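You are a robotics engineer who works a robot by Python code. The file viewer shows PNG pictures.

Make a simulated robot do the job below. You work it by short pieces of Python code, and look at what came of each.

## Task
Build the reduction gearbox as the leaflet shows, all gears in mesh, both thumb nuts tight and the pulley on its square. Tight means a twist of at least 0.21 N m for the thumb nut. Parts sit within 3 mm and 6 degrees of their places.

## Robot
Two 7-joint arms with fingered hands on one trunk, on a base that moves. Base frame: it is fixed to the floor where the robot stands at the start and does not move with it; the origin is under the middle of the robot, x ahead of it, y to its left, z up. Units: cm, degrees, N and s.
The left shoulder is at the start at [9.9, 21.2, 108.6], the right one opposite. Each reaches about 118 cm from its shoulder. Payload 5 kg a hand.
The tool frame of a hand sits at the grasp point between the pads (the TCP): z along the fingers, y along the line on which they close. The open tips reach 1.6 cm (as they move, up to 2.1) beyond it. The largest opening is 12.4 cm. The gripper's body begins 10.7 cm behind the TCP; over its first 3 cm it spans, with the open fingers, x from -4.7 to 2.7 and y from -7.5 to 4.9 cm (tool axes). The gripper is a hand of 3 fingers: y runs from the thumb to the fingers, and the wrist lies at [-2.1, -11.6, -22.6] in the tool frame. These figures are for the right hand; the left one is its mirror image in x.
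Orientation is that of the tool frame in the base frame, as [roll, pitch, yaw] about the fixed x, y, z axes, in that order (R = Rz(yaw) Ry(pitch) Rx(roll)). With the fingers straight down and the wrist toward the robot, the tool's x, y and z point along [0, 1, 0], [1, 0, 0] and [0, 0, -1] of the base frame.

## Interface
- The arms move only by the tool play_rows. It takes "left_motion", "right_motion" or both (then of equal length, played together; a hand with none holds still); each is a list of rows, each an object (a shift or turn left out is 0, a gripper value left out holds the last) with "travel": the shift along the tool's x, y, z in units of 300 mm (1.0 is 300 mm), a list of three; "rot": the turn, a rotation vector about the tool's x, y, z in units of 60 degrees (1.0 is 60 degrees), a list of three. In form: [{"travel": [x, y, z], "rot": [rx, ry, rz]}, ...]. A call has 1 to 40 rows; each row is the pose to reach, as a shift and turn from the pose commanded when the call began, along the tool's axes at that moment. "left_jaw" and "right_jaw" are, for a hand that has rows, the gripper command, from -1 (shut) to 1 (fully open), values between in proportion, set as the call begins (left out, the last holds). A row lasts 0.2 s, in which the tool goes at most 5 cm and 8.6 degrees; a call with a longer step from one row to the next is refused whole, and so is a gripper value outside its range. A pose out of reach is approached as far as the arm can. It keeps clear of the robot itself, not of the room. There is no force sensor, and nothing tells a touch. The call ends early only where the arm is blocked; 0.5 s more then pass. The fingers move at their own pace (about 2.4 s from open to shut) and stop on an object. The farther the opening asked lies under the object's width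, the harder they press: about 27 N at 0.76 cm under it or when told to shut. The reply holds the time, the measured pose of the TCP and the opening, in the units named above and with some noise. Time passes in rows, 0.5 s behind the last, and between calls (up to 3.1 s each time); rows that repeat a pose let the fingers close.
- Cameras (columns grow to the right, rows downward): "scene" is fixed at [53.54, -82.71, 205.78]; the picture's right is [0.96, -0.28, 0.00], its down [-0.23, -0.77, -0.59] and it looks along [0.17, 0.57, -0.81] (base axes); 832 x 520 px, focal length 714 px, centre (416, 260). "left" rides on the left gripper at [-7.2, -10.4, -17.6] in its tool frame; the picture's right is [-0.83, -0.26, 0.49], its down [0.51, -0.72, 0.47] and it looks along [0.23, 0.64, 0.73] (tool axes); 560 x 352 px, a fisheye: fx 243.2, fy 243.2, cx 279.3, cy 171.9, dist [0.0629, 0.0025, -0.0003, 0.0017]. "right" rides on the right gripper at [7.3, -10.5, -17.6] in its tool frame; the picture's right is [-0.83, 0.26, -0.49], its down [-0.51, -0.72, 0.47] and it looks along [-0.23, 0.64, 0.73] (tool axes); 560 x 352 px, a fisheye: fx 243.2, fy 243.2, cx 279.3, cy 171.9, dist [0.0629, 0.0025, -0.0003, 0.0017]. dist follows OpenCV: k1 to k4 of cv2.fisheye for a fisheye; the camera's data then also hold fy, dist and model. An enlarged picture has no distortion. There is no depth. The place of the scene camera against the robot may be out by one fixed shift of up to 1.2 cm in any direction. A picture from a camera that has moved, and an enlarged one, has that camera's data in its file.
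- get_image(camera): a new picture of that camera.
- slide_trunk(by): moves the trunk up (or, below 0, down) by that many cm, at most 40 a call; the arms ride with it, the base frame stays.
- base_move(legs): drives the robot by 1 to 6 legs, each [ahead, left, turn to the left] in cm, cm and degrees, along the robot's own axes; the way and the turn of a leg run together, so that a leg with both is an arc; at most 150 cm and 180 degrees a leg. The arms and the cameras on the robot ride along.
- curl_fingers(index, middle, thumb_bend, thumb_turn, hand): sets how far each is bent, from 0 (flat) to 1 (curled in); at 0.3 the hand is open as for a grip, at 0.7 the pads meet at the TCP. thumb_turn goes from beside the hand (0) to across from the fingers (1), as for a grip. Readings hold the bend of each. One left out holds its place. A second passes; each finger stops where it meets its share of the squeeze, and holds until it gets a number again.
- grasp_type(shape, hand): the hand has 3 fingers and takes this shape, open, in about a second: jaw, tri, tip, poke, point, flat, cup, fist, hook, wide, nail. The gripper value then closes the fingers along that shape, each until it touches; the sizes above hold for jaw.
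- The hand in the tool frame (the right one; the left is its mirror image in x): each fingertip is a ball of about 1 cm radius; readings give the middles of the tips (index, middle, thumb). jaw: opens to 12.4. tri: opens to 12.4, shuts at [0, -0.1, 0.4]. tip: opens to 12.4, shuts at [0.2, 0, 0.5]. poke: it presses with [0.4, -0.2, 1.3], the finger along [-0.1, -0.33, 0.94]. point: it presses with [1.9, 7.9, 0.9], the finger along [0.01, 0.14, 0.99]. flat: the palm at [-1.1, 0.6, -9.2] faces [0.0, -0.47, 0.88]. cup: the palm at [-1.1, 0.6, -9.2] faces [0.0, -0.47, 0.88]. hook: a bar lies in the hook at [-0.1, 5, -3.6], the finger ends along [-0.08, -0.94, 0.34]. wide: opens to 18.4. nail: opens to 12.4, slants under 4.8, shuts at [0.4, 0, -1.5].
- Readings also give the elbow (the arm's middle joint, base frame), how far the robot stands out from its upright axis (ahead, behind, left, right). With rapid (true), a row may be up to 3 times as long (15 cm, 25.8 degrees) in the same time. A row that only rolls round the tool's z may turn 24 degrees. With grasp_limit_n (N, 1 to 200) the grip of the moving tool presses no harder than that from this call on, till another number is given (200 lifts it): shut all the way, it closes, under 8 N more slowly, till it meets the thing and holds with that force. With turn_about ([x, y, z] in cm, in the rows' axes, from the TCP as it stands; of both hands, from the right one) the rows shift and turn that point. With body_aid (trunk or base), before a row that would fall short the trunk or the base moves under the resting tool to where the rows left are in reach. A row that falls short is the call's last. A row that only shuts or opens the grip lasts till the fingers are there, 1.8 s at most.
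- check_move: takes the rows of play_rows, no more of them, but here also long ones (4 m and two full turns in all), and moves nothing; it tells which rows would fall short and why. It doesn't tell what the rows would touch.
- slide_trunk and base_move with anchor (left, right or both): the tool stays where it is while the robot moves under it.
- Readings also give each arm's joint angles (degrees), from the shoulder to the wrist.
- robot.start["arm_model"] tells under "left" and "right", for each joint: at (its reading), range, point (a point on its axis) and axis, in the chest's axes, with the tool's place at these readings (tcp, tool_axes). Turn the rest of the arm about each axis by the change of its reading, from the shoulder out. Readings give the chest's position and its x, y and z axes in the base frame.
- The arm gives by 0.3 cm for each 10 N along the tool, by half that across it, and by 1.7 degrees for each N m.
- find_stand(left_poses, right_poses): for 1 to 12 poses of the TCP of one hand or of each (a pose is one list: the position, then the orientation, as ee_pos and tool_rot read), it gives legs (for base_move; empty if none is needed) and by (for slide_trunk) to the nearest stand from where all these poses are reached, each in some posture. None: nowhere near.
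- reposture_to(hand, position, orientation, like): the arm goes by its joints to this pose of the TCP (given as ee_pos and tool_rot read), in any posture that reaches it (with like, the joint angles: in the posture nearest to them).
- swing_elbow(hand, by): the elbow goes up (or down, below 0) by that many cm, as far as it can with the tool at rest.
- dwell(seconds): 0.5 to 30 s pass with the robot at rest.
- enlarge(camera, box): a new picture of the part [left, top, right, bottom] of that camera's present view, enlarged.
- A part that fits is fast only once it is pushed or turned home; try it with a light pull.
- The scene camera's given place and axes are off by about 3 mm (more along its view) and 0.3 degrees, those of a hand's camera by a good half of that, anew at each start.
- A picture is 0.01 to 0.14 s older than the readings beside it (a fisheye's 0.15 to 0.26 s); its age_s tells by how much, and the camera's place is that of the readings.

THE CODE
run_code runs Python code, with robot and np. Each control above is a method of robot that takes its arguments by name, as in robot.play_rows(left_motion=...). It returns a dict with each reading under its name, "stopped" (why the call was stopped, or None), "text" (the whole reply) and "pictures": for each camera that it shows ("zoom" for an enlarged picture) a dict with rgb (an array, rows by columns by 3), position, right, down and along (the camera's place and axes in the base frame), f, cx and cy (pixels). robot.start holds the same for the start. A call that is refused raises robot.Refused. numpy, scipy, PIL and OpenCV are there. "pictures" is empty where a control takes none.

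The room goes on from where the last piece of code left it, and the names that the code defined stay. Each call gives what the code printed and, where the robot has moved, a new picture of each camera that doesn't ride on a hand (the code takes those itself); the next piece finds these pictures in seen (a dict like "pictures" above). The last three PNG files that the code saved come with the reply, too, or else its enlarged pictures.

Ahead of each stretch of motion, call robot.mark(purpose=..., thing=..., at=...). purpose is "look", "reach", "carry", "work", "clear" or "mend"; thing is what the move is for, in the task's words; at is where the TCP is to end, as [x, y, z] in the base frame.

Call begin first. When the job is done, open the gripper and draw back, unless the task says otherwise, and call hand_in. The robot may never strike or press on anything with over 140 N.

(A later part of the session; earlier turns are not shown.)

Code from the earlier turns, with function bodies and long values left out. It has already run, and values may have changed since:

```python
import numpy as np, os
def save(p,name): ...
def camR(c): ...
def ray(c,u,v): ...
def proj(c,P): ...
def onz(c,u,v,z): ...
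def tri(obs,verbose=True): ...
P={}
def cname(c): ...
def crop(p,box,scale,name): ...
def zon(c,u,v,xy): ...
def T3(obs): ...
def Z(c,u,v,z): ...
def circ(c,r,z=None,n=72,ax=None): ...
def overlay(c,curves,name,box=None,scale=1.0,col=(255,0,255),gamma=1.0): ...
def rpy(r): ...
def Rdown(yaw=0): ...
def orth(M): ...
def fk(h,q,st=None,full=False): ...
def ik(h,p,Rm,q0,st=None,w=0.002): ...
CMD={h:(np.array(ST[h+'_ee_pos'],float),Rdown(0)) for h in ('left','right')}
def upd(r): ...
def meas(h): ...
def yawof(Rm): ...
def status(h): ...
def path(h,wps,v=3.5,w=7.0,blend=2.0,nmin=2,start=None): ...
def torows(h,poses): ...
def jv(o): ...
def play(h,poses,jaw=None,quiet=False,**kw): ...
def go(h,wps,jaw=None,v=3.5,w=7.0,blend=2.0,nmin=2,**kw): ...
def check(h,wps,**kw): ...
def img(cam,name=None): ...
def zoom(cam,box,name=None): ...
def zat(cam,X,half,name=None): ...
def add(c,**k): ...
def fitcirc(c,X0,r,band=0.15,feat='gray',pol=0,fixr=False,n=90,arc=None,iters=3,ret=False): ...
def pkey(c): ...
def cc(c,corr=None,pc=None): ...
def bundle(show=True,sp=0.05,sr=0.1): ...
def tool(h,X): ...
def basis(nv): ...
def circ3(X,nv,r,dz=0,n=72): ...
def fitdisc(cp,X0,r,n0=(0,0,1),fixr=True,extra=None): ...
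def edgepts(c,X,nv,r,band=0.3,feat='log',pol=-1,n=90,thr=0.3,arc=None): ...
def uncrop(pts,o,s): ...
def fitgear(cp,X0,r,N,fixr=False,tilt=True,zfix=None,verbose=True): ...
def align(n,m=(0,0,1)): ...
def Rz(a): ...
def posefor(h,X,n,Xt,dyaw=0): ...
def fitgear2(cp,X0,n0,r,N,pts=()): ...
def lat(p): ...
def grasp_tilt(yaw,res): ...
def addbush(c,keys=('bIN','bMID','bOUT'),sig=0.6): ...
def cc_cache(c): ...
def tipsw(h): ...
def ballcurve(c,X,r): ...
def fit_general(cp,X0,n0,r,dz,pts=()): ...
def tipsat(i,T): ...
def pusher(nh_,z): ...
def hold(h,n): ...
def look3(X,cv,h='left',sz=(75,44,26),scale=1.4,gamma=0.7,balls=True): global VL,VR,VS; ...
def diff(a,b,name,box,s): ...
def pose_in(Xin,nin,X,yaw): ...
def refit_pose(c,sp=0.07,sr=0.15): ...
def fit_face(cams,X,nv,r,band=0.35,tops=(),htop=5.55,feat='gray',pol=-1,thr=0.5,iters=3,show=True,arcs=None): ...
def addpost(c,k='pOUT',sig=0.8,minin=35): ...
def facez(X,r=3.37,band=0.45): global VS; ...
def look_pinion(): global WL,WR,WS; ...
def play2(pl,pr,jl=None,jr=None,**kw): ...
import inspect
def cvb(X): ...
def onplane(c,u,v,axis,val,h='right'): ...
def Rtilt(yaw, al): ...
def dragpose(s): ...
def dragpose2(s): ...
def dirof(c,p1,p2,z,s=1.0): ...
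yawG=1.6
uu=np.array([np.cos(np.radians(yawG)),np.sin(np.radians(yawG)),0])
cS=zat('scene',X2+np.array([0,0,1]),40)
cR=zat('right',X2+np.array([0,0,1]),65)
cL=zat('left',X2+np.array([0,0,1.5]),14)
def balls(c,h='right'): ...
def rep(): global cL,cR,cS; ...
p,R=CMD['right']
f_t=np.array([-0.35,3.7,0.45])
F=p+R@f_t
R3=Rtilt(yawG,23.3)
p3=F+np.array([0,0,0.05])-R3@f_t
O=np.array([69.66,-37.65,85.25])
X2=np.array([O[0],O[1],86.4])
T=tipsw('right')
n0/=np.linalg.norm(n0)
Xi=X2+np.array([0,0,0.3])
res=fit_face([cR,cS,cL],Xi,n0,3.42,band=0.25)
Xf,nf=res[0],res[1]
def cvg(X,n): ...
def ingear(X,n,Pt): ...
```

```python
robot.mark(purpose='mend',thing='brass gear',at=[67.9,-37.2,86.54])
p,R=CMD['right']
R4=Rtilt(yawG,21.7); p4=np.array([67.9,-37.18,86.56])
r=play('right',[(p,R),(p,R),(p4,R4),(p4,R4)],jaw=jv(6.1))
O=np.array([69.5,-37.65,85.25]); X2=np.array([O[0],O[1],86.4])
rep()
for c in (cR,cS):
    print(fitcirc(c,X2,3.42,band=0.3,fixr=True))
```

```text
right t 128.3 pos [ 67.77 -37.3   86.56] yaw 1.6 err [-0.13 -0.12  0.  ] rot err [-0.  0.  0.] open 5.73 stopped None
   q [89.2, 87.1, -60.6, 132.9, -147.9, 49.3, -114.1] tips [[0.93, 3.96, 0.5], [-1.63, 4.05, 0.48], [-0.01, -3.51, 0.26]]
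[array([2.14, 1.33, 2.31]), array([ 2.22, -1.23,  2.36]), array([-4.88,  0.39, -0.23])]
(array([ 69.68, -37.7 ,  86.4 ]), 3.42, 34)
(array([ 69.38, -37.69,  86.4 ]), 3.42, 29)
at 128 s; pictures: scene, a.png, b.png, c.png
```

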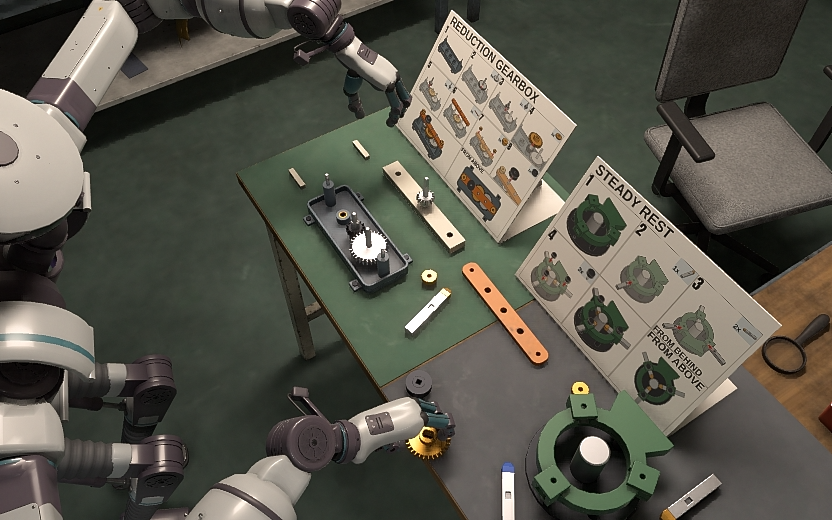

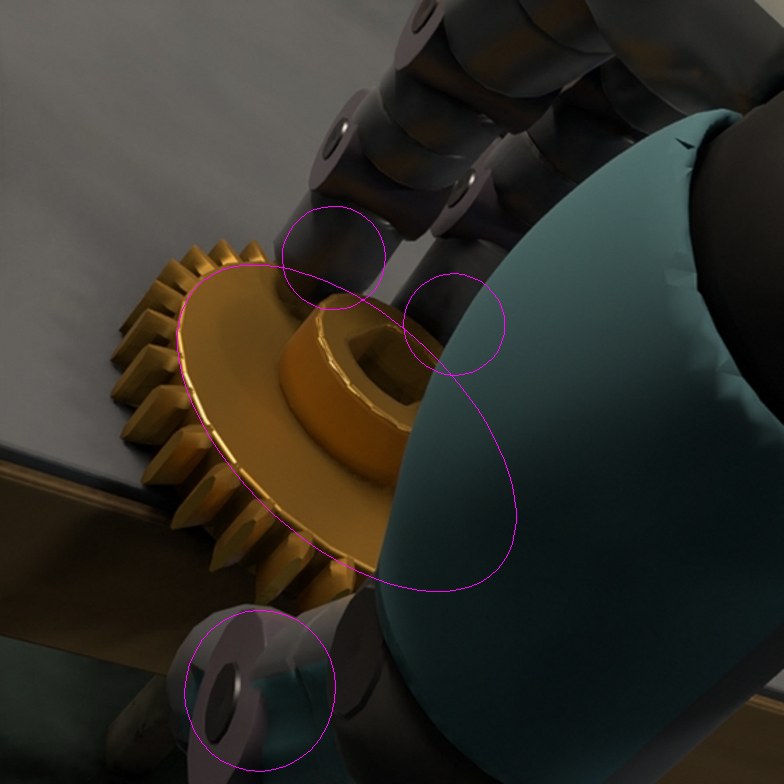

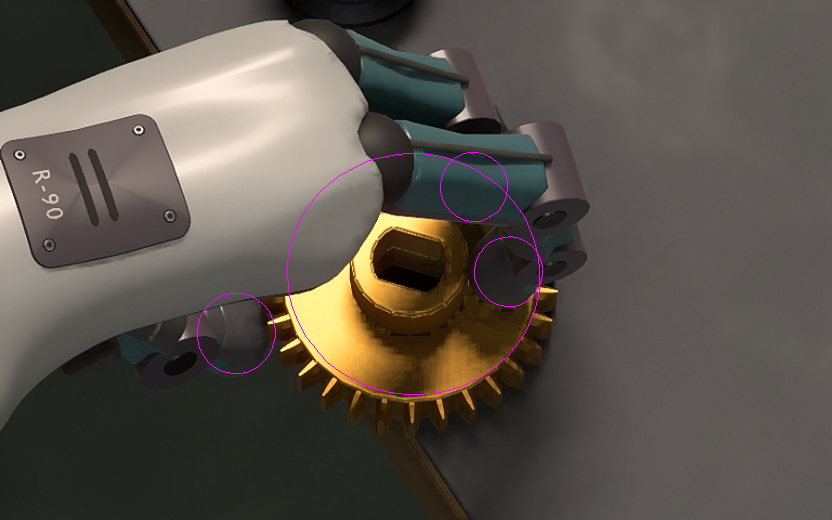

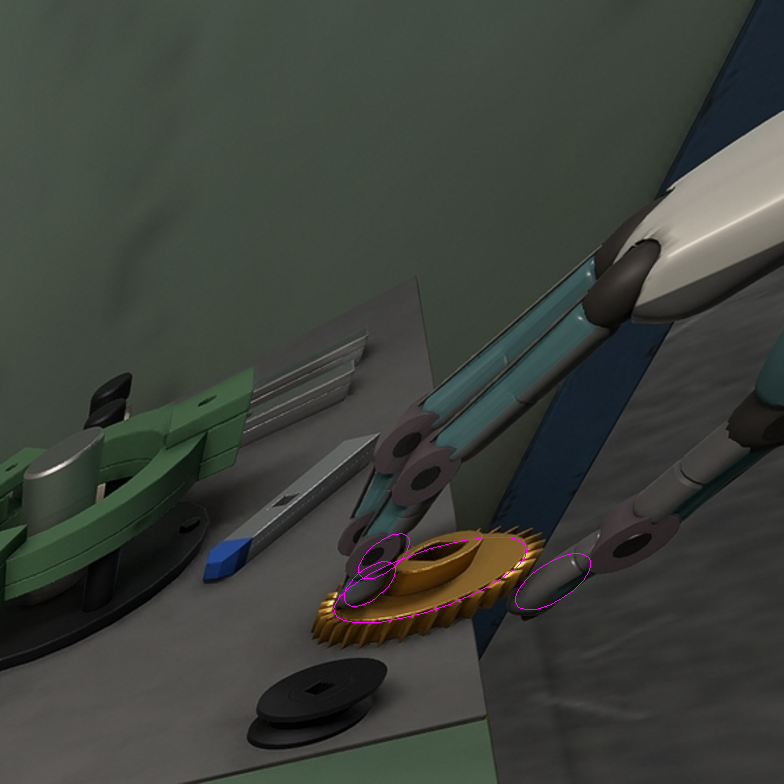

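```python
r=play('right',hold('right',5),jaw=jv(4.45),grasp_limit_n=20)
O=np.array([69.4,-37.67,85.25]); X2=np.array([O[0],O[1],86.4])
rep()
res=fit_face([cR,cS,cL],X2,np.array([0,0,1.0]),3.42,band=0.25)
Xf,nf=res[0],res[1]
print([ingear(Xf,nf,t) for t in tipsw('right')])
overlay(cL,cvg(Xf,nf)+balls(cL),'c.png',box=[200,330,450,480],scale=3.3)
```

```text
right t 130.1 pos [ 67.72 -37.23  86.64] yaw 1.6 err [-0.18 -0.05  0.08] rot err [ 0.21 -0.29  0.1 ] open 5.06 stopped None
   q [89.1, 87.3, -60.6, 132.8, -147.9, 48.8, -114.0] tips [[0.93, 3.45, 0.38], [-1.6, 3.81, 0.44], [0.0, -3.27, 0.28]]
[array([1.67, 1.42, 2.33]), array([ 2.03, -1.11,  2.4 ]), array([-4.59,  0.49, -0.09])]
centre [ 69.36 -37.63  86.5 ] tilt deg [ 1.23 -0.9 ] r 3.42 rms 0.049 sd [0.01 0.01 0.01] [0.18 0.19]
[array([1.69, 1.4 , 2.25]), array([ 2.05, -1.13,  2.37]), array([-4.53,  0.43, -0.29])]
at 130 s; pictures: scene, a.png, b.png, c.png
```

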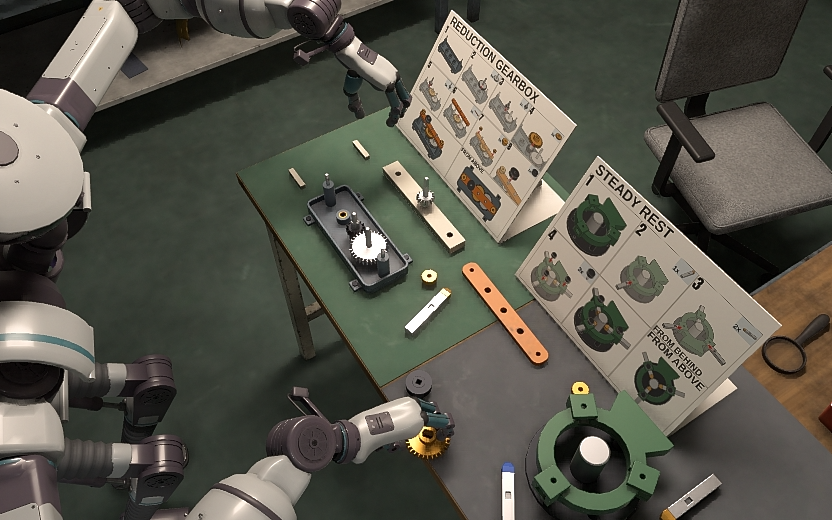

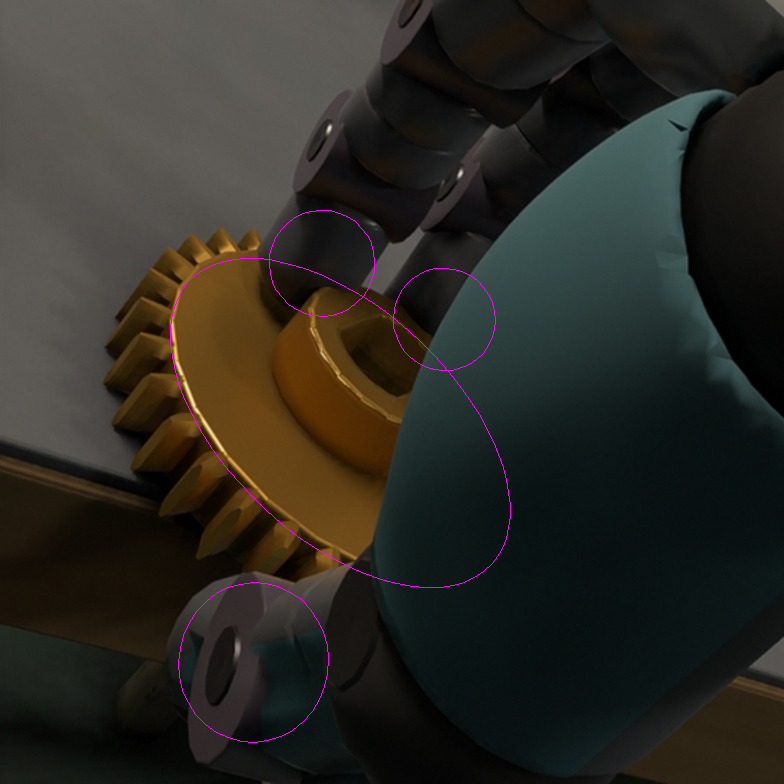

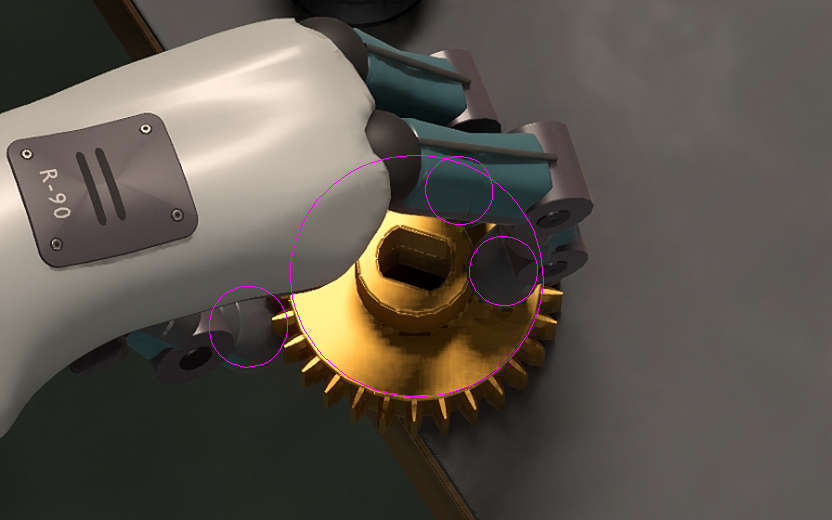

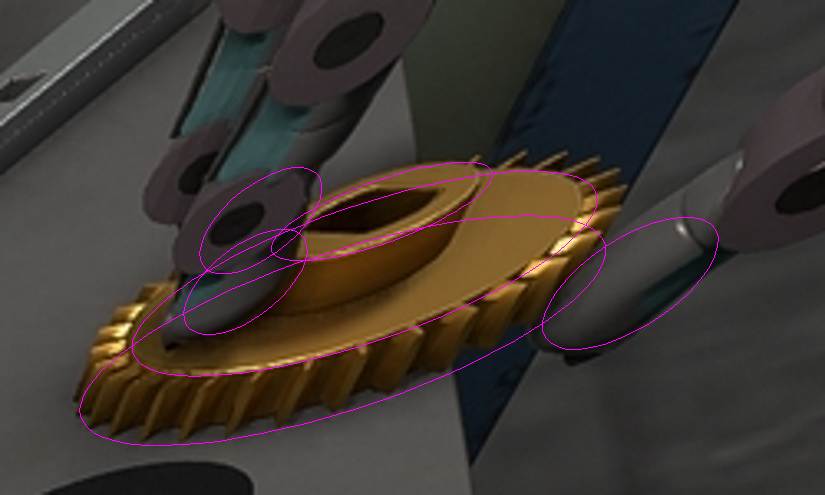

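```python
robot.mark(purpose='carry',thing='brass gear',at=[66.6,7.9,91.6])
c_before=zoom('right',[200,150,340,290])
p,R=CMD['right']
d=np.array([0,0,0.8])+0.8*uu
r=play('right',[(p+d*s,R) for s in (0.25,0.6,1.0)])
c_after=zoom('right',[200,150,340,290])
from PIL import Image
Image.fromarray(np.hstack([c_before['rgb'],c_after['rgb']])).save('a.png')
X2=Xf+d
cS=zat('scene',X2+np.array([0,0,1]),40); cR=zat('right',X2+np.array([0,0,1]),65); cL=zat('left',X2+np.array([0,0,0.5]),20)
res=fit_face([cR,cS,cL],X2,nf,3.42,band=0.25)
Xf,nf=res[0],res[1]
print([ingear(Xf,nf,t) for t in tipsw('right')])
overlay(cS,cvg(Xf,nf)+balls(cS),'b.png'); overlay(cL,cvg(Xf,nf)+balls(cL),'c.png',scale=1.4)
```

```text
right t 131.2 pos [ 68.71 -37.55  87.02] yaw 1.6 err [ 0.01 -0.39 -0.34] rot err [ 0.1  0.  -0. ] open 4.84 stopped None
   q [89.8, 86.3, -59.9, 131.6, -146.1, 49.5, -115.8] tips [[0.96, 3.26, 0.51], [-1.58, 3.7, 0.5], [0.0, -3.35, 0.33]]
centre [ 70.22 -37.63  87.16] tilt deg [1.84 1.13] r 3.42 rms 0.052 sd [0.01 0.01 0.01] [0.19 0.15]
[array([1.69, 1.07, 1.82]), array([ 2.09, -1.47,  1.95]), array([-4.44,  0.16, -0.68])]
at 131 s; pictures: scene, a.png, b.png, c.png
```

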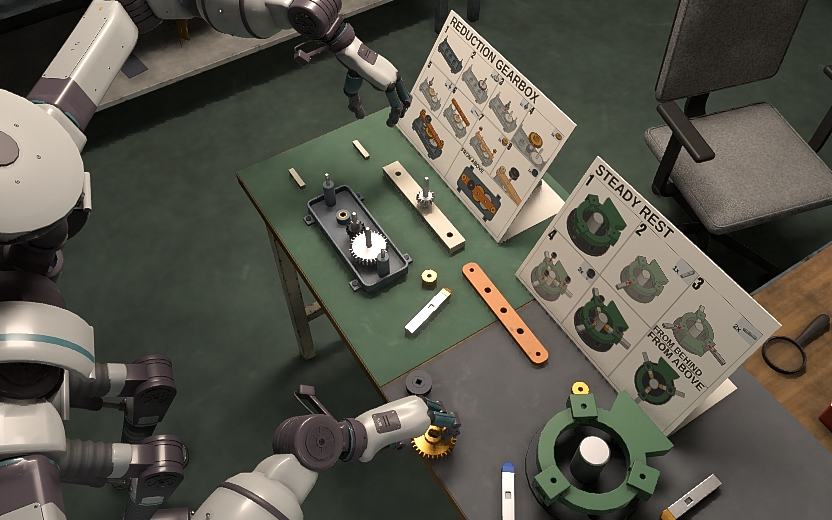

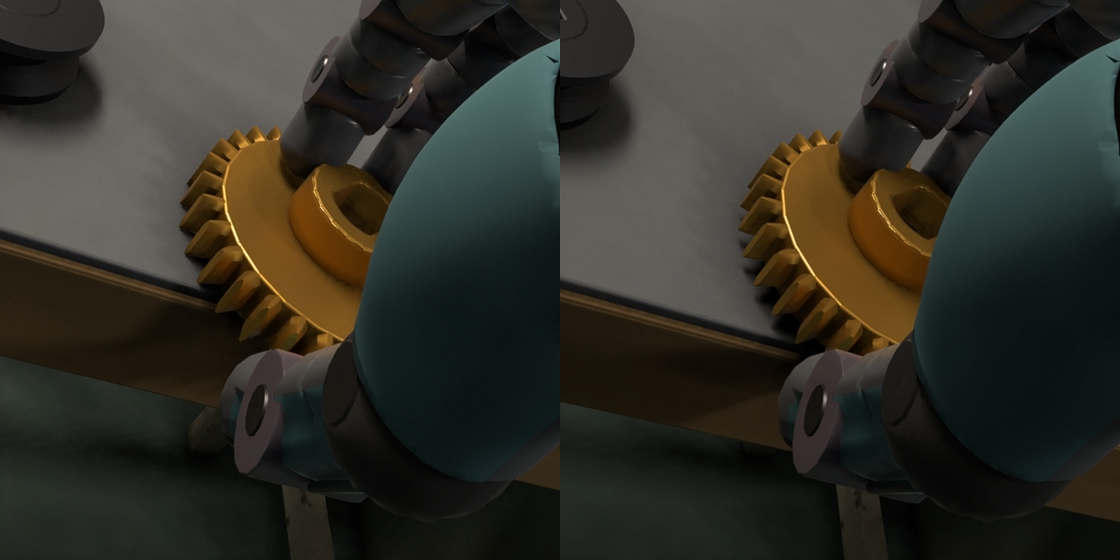

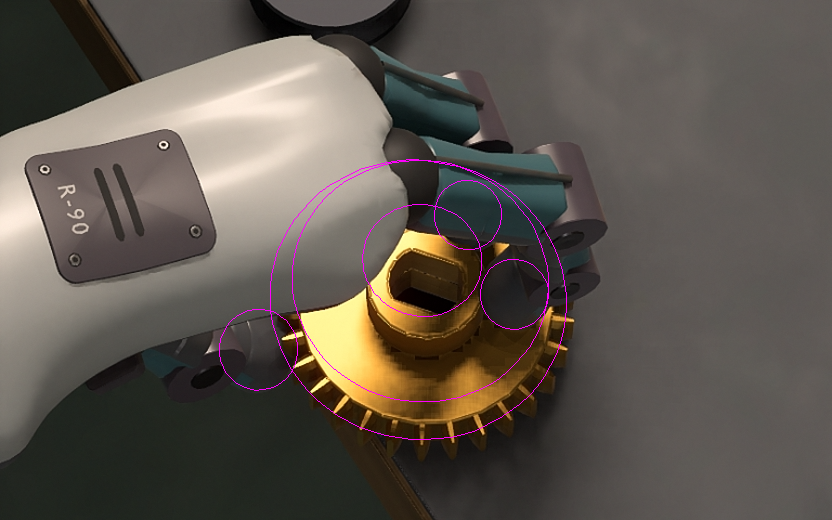

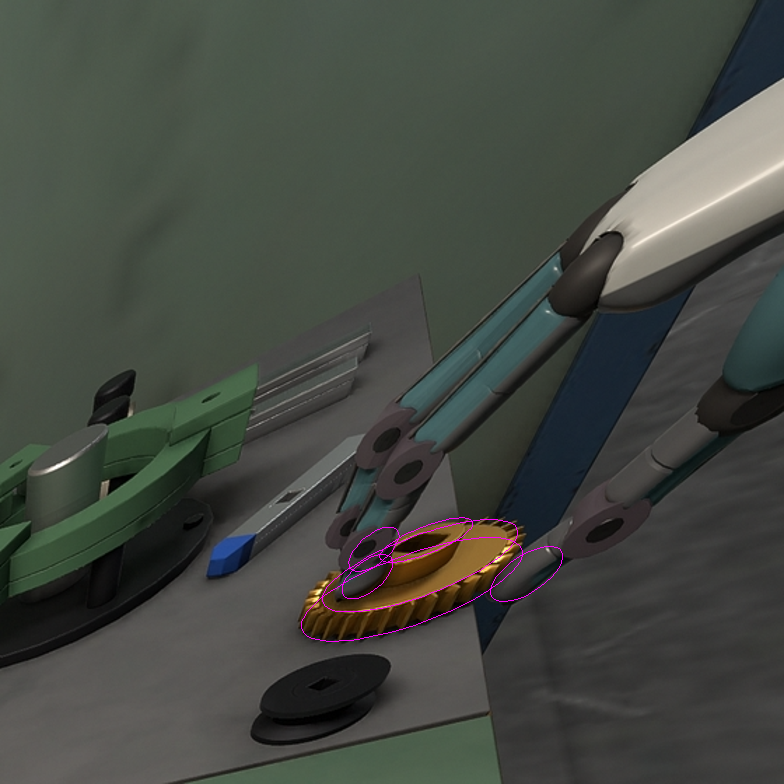

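```python
from scipy.interpolate import PchipInterpolator
from scipy.spatial.transform import Rotation as Rot, Slerp
def smooth(h,wps,n=None,v=3.2,w=6.0,ramp=0.25,start=None):
    p0,R0_=CMD[h] if start is None else start
    Ps=np.array([p0]+[np.array(w_[0],float) for w_ in wps]); Rs=Rot.from_matrix([R0_]+[w_[1] for w_ in wps])
    dl=np.maximum(np.linalg.norm(np.diff(Ps,axis=0),axis=1)/v,np.degrees((Rs[:-1].inv()*Rs[1:]).magnitude())/w)+1e-6
    s=np.r_[0,np.cumsum(dl)]
    f=PchipInterpolator(s,Ps); g=Slerp(s,Rs)
    if n is None: n=max(2,int(np.ceil(s[-1]/(1-ramp))))
    t=np.linspace(0,1,n+1)[1:]
    def trap(t):
        a=ramp; vm=1/(1-a)
        return np.where(t<a,vm*t*t/(2*a),np.where(t<1-a,vm*(t-a/2),1-vm*(1-t)**2/(2*a)))
    ss=np.clip(trap(t)*s[-1],0,s[-1])
    return [(f(x),g(x).as_matrix()) for x in ss]
p,R=CMD['right']
g_t=R4.T@(np.array([69.36,-37.63,86.5])-np.array([67.72,-37.23,86.64])); print(g_t)
Rp=Rtilt(24.4,21.7)
Xh=np.array([P['bMID'][0],P['bMID'][1],96.9])
ph=Xh-Rp@g_t+np.array([0,0.2,0.25])
wps=[(p+np.array([1.0,1.0,3.5]),R),(np.array([69.5,-25,95.0]),Rtilt(7,21.7)),(np.array([68,-8,98.3]),Rtilt(17,21.7)),(ph+np.array([0.2,-3.0,1.2]),Rtilt(23.5,21.7)),(ph,Rp)]
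rows=smooth('right',wps,v=3.2)
print(len(rows))
r=play('right',rows)
c_after=zoom('right',[200,150,340,290])
Image.fromarray(np.hstack([c_before['rgb'],c_after['rgb']])).save('a.png')
cS=zat('scene',Xh+np.array([0,0,-3]),50,'b.png'); cL=zat('left',Xh+np.array([0,0,-3]),50,'c.png')
```

```text
[-0.45  1.46  0.73]
21
right t 136.6 pos [66.37  8.19 97.05] yaw 24.3 err [ 0.1  -0.1  -0.24] rot err [-0.09 -0.04 -0.1 ] open 4.94 stopped None
   q [112.2, 31.6, -67.8, 131.1, -144.5, 86.1, -115.0] tips [[0.9, 3.25, 0.47], [-1.59, 3.82, 0.53], [0.0, -3.35, 0.33]]
at 137 s; pictures: scene, a.png, b.png, c.png
```

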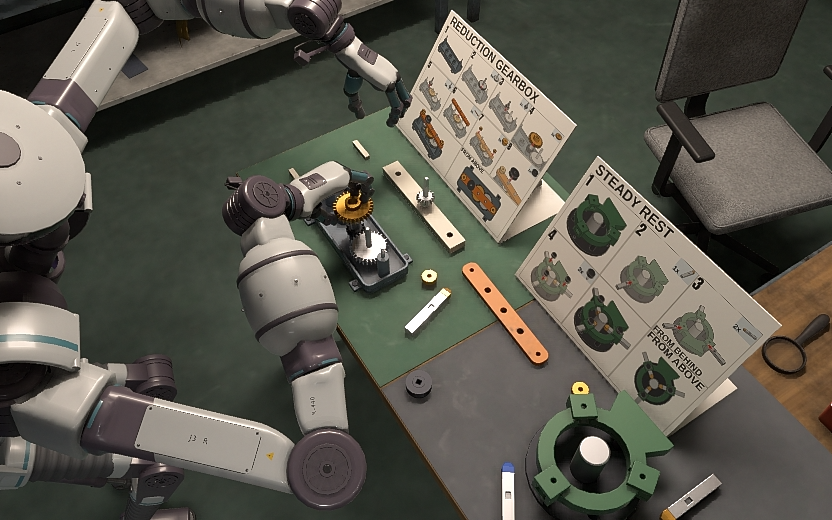

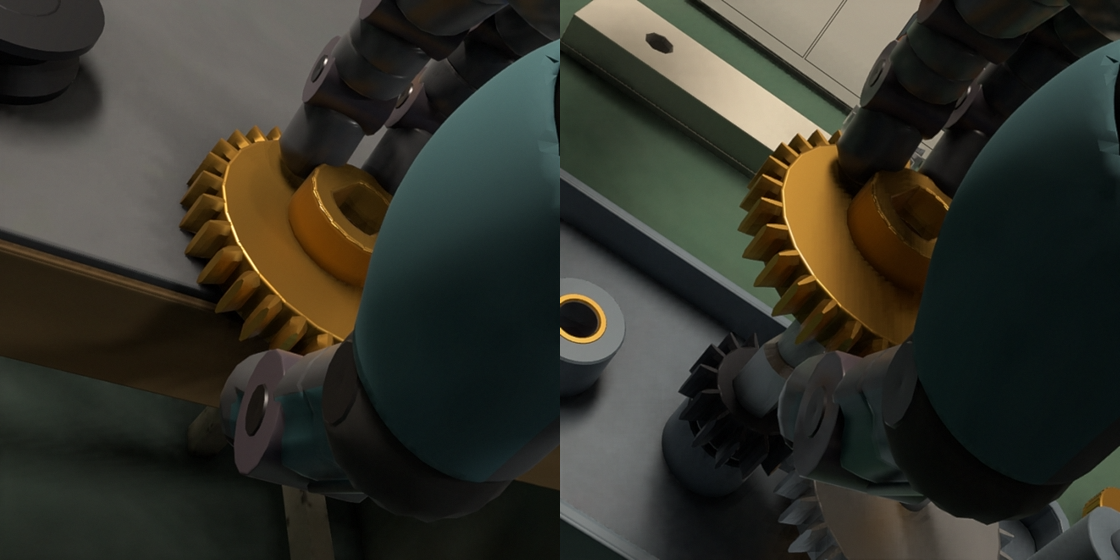

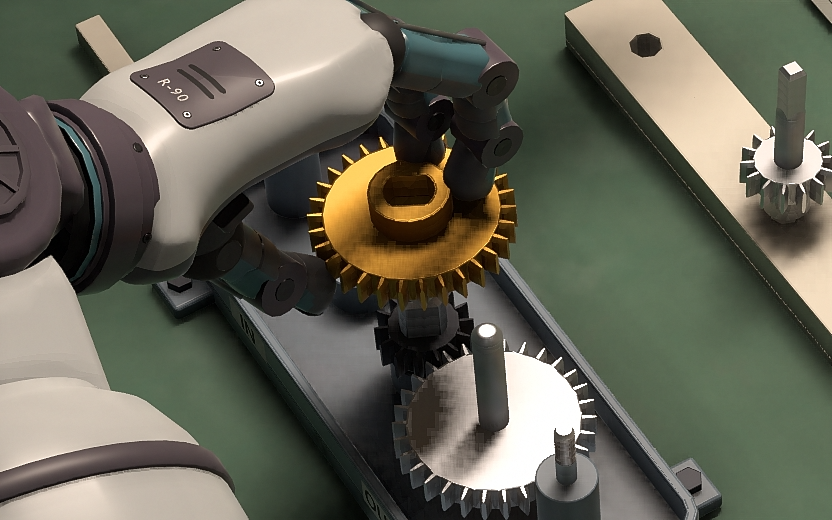

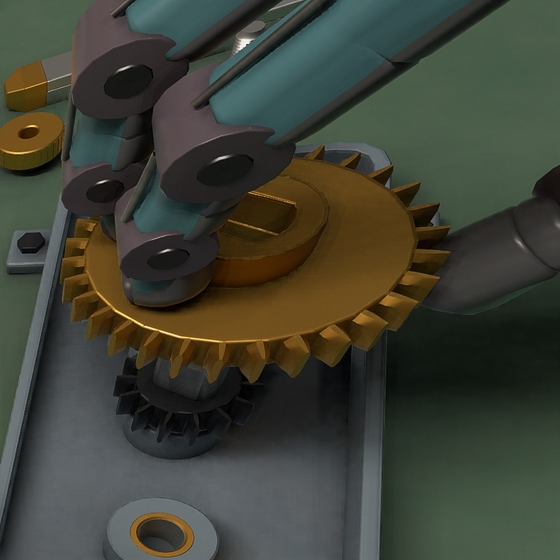

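```python
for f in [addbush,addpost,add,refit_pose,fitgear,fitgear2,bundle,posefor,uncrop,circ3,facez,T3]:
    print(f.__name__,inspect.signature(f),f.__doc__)
print({k:np.round(v,2) for k,v in P.items()})
cS=zat('scene',Xh+np.array([0,0,-1.5]),26,'a.png'); cL=zat('left',Xh+np.array([0,0,-3.5]),52); cR=zat('right',Xh+np.array([0,0,-3.5]),80)
overlay(cL,[],'b.png',scale=1.6,gamma=0.8); overlay(cR,[],'c.png',scale=1.6,gamma=0.7)
```

```text
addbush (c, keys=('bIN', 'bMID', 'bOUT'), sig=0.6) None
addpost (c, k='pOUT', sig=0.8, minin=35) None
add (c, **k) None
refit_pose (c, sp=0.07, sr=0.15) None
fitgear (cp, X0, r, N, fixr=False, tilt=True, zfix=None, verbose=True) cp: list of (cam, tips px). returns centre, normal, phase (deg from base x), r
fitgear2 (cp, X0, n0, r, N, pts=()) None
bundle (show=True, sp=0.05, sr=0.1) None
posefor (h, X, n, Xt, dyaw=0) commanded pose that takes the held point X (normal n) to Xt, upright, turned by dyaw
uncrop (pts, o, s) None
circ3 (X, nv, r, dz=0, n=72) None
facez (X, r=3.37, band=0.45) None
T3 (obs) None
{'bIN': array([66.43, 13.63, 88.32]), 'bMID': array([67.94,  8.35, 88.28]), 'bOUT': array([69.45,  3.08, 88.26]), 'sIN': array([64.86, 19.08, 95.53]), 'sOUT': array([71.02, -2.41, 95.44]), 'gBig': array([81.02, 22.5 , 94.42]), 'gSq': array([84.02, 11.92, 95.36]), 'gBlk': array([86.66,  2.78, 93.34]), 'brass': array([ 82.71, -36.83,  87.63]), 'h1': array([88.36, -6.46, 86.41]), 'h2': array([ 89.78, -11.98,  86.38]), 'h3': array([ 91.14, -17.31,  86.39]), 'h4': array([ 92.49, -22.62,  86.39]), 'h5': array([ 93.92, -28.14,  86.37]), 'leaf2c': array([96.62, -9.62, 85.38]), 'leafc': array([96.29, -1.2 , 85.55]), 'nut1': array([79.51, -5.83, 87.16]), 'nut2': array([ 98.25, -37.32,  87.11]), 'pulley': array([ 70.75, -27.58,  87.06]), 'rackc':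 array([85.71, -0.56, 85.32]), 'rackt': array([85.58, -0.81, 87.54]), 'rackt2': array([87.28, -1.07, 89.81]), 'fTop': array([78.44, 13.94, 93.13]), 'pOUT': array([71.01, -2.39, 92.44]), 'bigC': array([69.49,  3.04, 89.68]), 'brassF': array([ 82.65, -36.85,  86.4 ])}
at 137 s; pictures: a.png, b.png, c.png
```

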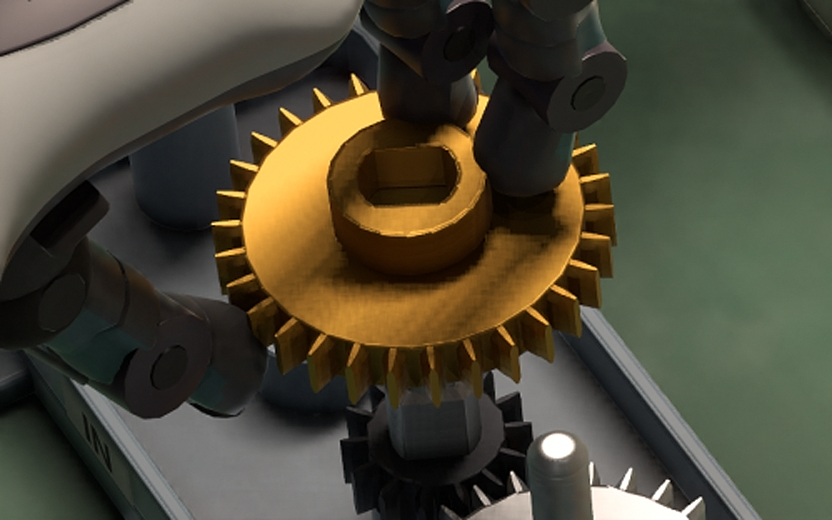

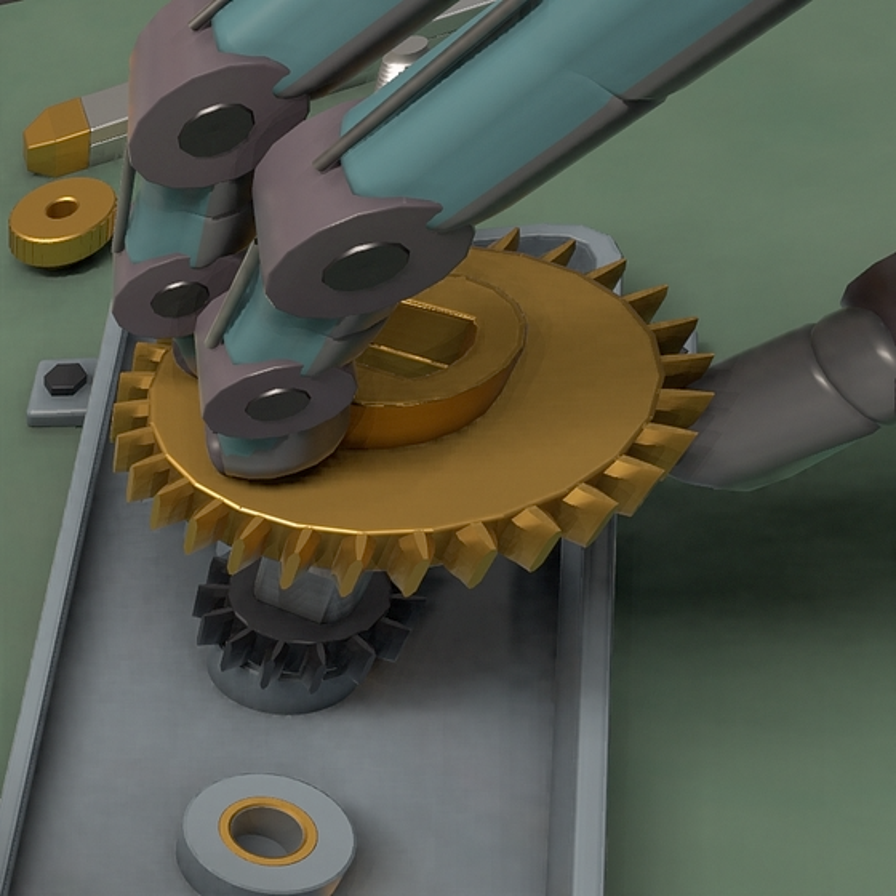

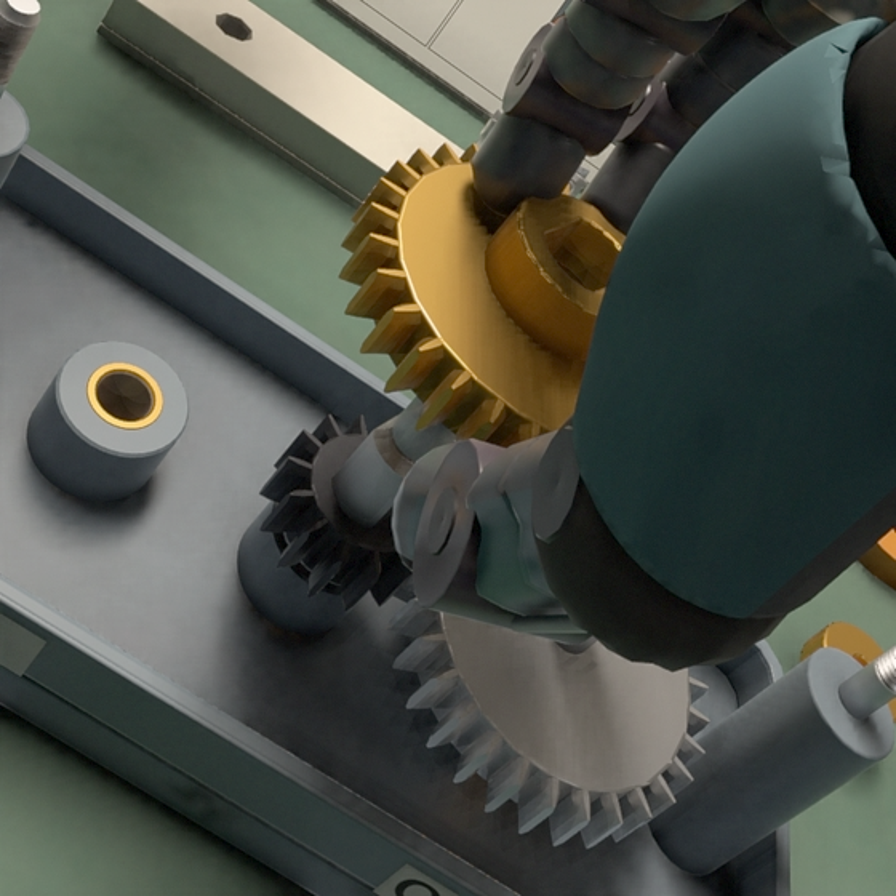

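```python
def pr(c,X): return np.round(np.array(proj(c,np.array(X))).ravel()[:2],1)
print('L',pr(cL,P['bIN'])*1.6,pr(cL,P['sOUT'])*1.6,pr(cL,P['nut1'])*1.6)
print('R',pr(cR,P['bIN'])*1.6,pr(cR,P['sIN'])*1.6,pr(cR,P['pOUT'])*1.6)
addbush(cL,keys=('bIN',)); add(cL,sOUT=(405/1.6,48/1.6),nut1=(61/1.6,207/1.6)); print(refit_pose(cL))
addbush(cR,keys=('bIN',)); add(cR,sIN=(19/1.6,10/1.6),pOUT=(852/1.6,705/1.6)); print(refit_pose(cR))
print('L',pr(cL,P['bIN'])*1.6,pr(cL,P['sOUT'])*1.6,pr(cL,P['nut1'])*1.6)
print('R',pr(cR,P['bIN'])*1.6,pr(cR,P['sIN'])*1.6,pr(cR,P['pOUT'])*1.6)
```

```text
L [286.08 826.56] [430.72  27.2 ] [ 73.28 196.8 ]
R [134.08 403.52] [34.72 12.16] [858.4  711.84]
bIN off [0.11 0.15 0.  ] 0.841 90
pose left 3 corr [ 0.03 -0.04 -0.08  0.14  0.17  0.05] res [-0.3 -0.1  1.2 -1.  -0.6  1.5]
None
bIN off [-0.04  0.09  0.  ] 0.841 89
pose right 3 corr [ 0.1  -0.02 -0.01 -0.09  0.04  0.11] res [-0.6  1.9  2.3 -3.7 -0.2 -0.4]
None
L [286.08 826.56] [430.72  27.2 ] [ 73.28 196.8 ]
R [134.08 403.52] [34.72 12.16] [858.4  711.84]
at 137 s; pictures: none, as the robot has not moved
```

```python
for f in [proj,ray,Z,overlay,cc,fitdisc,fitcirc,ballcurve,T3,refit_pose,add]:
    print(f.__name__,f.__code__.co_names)
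print('L',pr(cc(cL),P['bIN'])*1.6,pr(cc(cL),P['sOUT'])*1.6,pr(cc(cL),P['nut1'])*1.6)
print('R',pr(cc(cR),P['bIN'])*1.6,pr(cc(cR),P['sIN'])*1.6,pr(cc(cR),P['pOUT'])*1.6)
```

```text
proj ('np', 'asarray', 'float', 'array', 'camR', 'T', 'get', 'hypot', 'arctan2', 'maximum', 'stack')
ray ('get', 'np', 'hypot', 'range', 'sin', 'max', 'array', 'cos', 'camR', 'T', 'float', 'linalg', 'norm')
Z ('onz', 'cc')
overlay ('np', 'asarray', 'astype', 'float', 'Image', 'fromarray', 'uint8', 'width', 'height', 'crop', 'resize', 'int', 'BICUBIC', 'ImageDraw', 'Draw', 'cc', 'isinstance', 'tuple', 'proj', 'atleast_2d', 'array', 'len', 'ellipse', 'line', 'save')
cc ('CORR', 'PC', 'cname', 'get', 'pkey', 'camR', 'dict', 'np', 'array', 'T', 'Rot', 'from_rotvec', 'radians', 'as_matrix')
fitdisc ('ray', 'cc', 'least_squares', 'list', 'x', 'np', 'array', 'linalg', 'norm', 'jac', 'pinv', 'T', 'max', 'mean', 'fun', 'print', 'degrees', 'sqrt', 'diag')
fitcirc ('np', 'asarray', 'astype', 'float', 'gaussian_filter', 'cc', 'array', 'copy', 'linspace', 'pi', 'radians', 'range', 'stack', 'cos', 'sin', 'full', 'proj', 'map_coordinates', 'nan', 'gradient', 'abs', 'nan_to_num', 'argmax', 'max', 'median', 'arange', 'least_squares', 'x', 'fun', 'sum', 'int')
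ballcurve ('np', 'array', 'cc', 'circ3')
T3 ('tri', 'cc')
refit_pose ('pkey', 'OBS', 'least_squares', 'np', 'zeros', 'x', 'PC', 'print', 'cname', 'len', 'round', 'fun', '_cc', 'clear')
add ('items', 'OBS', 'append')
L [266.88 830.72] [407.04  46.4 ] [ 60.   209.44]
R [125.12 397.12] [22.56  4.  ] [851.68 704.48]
at 137 s; pictures: none, as the robot has not moved
```

```python
pS=[(243,225),(248,255),(262,287),(290,315),(330,335),(380,346),(430,346),(480,334),(525,312),(560,280),(580,240),(583,205),(250,185),(270,152),(305,122),(345,101)]
pL=[(u/1.6,v/1.6) for u,v in [(152,440),(163,460),(190,485),(230,506),(290,524),(370,533),(450,527),(530,506),(590,476),(635,438),(657,400),(660,360),(645,325),(610,290),(560,265),(510,251)]]
pR=[(u/1.6,v/1.6) for u,v in [(402,215),(399,245),(406,280),(420,310),(445,345),(475,378),(510,405),(545,425),(415,185),(440,168)]]
res=fitdisc([(cS,pS),(cL,pL),(cR,pR)],Xh,3.42,fixr=False); print(res)
Xf,nf=res[0],res[1]
ms=np.array([P['bMID'][0],P['bMID'][1],0])
def shaftcv(): return [circ(ms[:2],0.58,94.1),circ(ms[:2],0.58,92.0),circ(ms[:2],1.0,91.65),circ(ms[:2],1.38,89.93)]
overlay(cS,cvg(Xf,nf)+shaftcv(),'a.png'); overlay(cL,cvg(Xf,nf)+shaftcv(),'b.png',scale=1.6,gamma=0.8); overlay(cR,cvg(Xf,nf)+shaftcv(),'c.png',scale=1.6,gamma=0.7)
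zt=Xf[2]+1.22
print('flats',dirof(cS,(373,149),(445,146),zt),dirof(cS,(372,207),(446,203),zt),dirof(cL,(410,303),(476,320),zt,1.6),dirof(cL,(360,358),(420,377),zt,1.6))
print('shaft flat',dirof(cS,(403,460),(466,456),89.93),dirof(cL,(254,599),(324,622),89.93,1.6))
```

```text
centre [67.98  8.26 96.81] tilt deg [0.35 0.67] r 3.40 rms 0.027 sd [0.01 0.01 0.01] [0.38 0.18]
(array([67.98,  8.26, 96.81]), array([0.01, 0.01, 1.  ]))
flats 166.5076582037192 167.41890178755713 165.64300166092812 164.18311724075303
shaft flat 168.00052164481343 174.12579013611102
at 137 s; pictures: a.png, b.png, c.png
```

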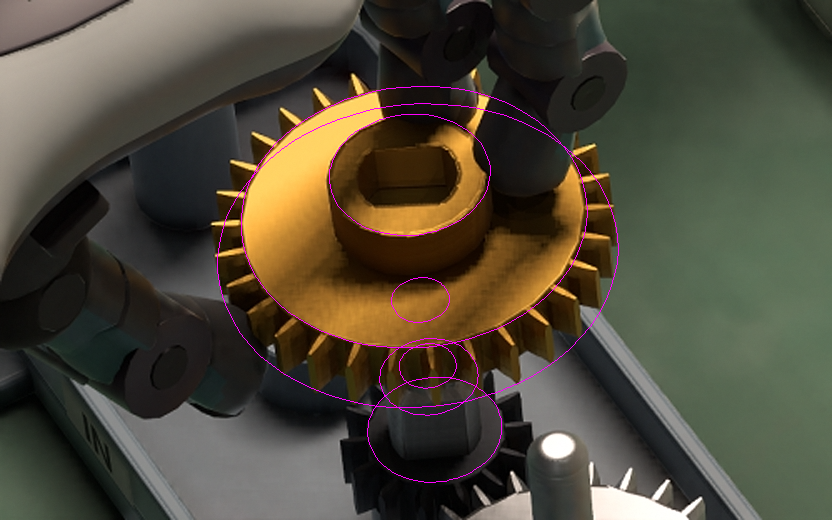

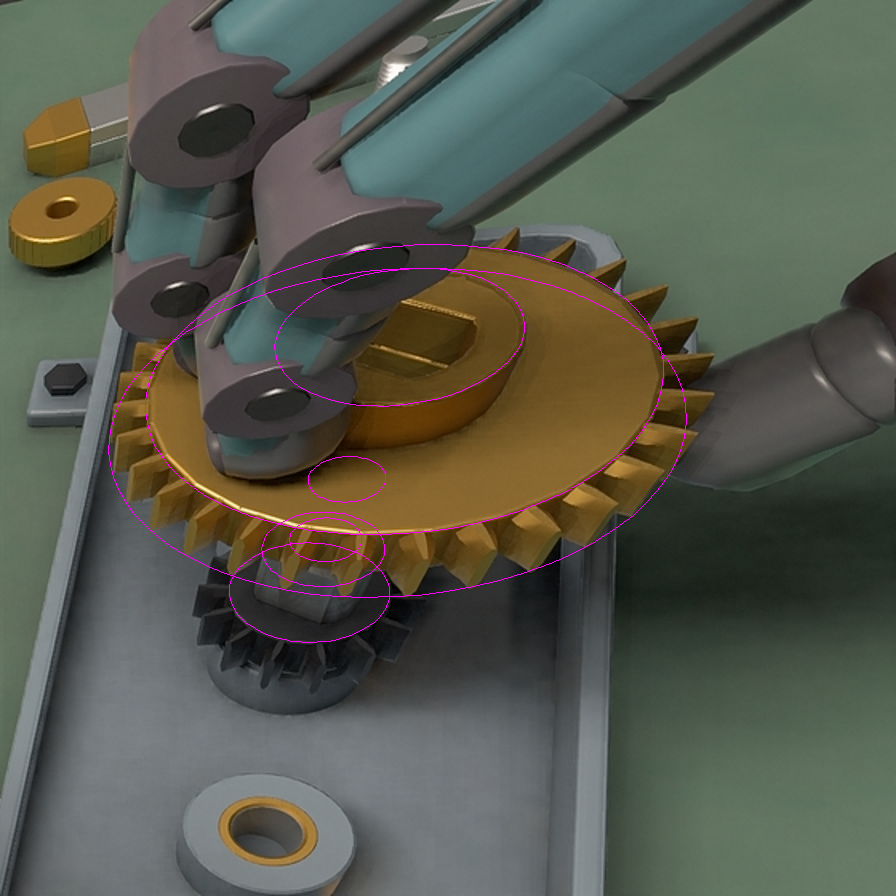

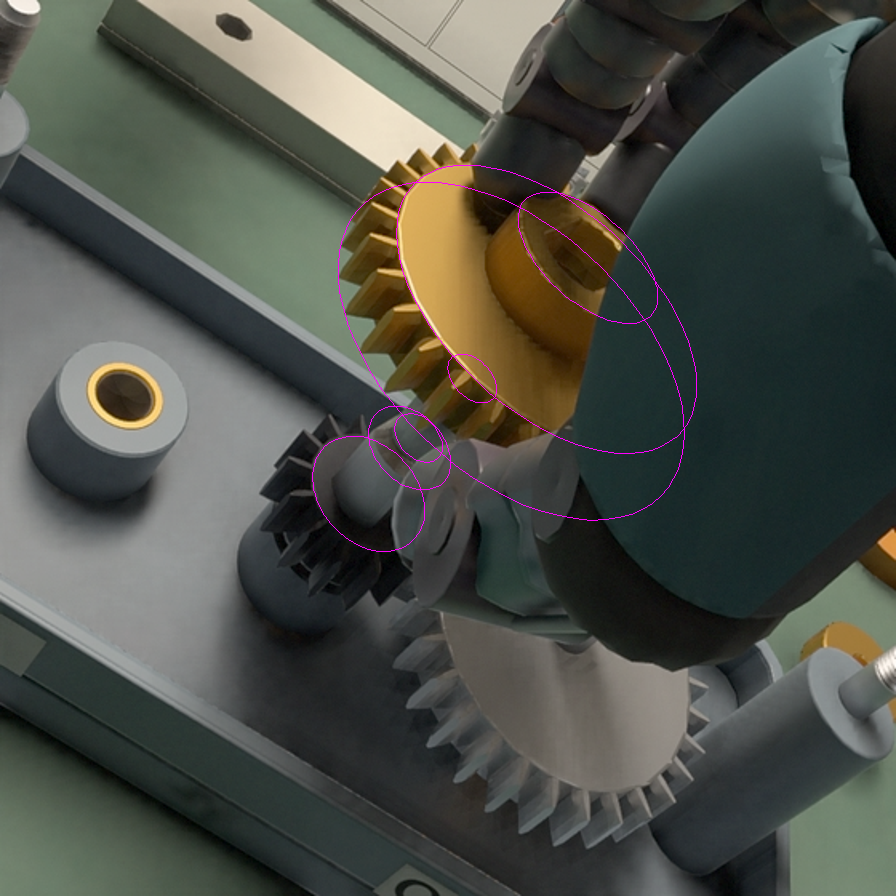

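```python
Xt=np.array([67.94,8.35,95.9])
pA,RA=posefor('right',Xf,nf,Xt,dyaw=4.7)
print(pA,yawof(RA),CMD['right'][0])
rows=[(pA+np.array([0,0,dz]),RA) for dz in (0.4,0,-0.35,-0.7,-1.1,-1.6,-2.1,-2.4)]
r=play('right',rows)
Xn=Xt+np.array([0,0,-2.4])
cS=zat('scene',Xn+np.array([0,0,-0.5]),26); cL=zat('left',Xh+np.array([0,0,-3.5]),52); cR=zat('right',Xn+np.array([0,0,-1.5]),80)
overlay(cS,cvg(Xn,np.array([0,0,1.]))[:2],'a.png'); overlay(cL,cvg(Xn,np.array([0,0,1.]))[:2],'b.png',scale=1.6,gamma=0.8); overlay(cR,cvg(Xn,np.array([0,0,1.]))[:2],'c.png',scale=1.6,gamma=0.7)
```

```text
[66.23  8.23 96.37] 28.91102540611523 [66.27  8.29 97.29]
right t 138.7 pos [66.37  8.06 93.82] yaw 28.9 err [ 0.14 -0.17 -0.15] rot err [ 0.08 -0.08 -0.  ] open 4.83 stopped None
   q [108.5, 34.6, -68.9, 131.6, -146.4, 78.4, -118.2] tips [[0.9, 3.25, 0.47], [-1.52, 3.77, 0.45], [0.08, -3.45, 0.41]]
at 139 s; pictures: scene, a.png, b.png, c.png
```

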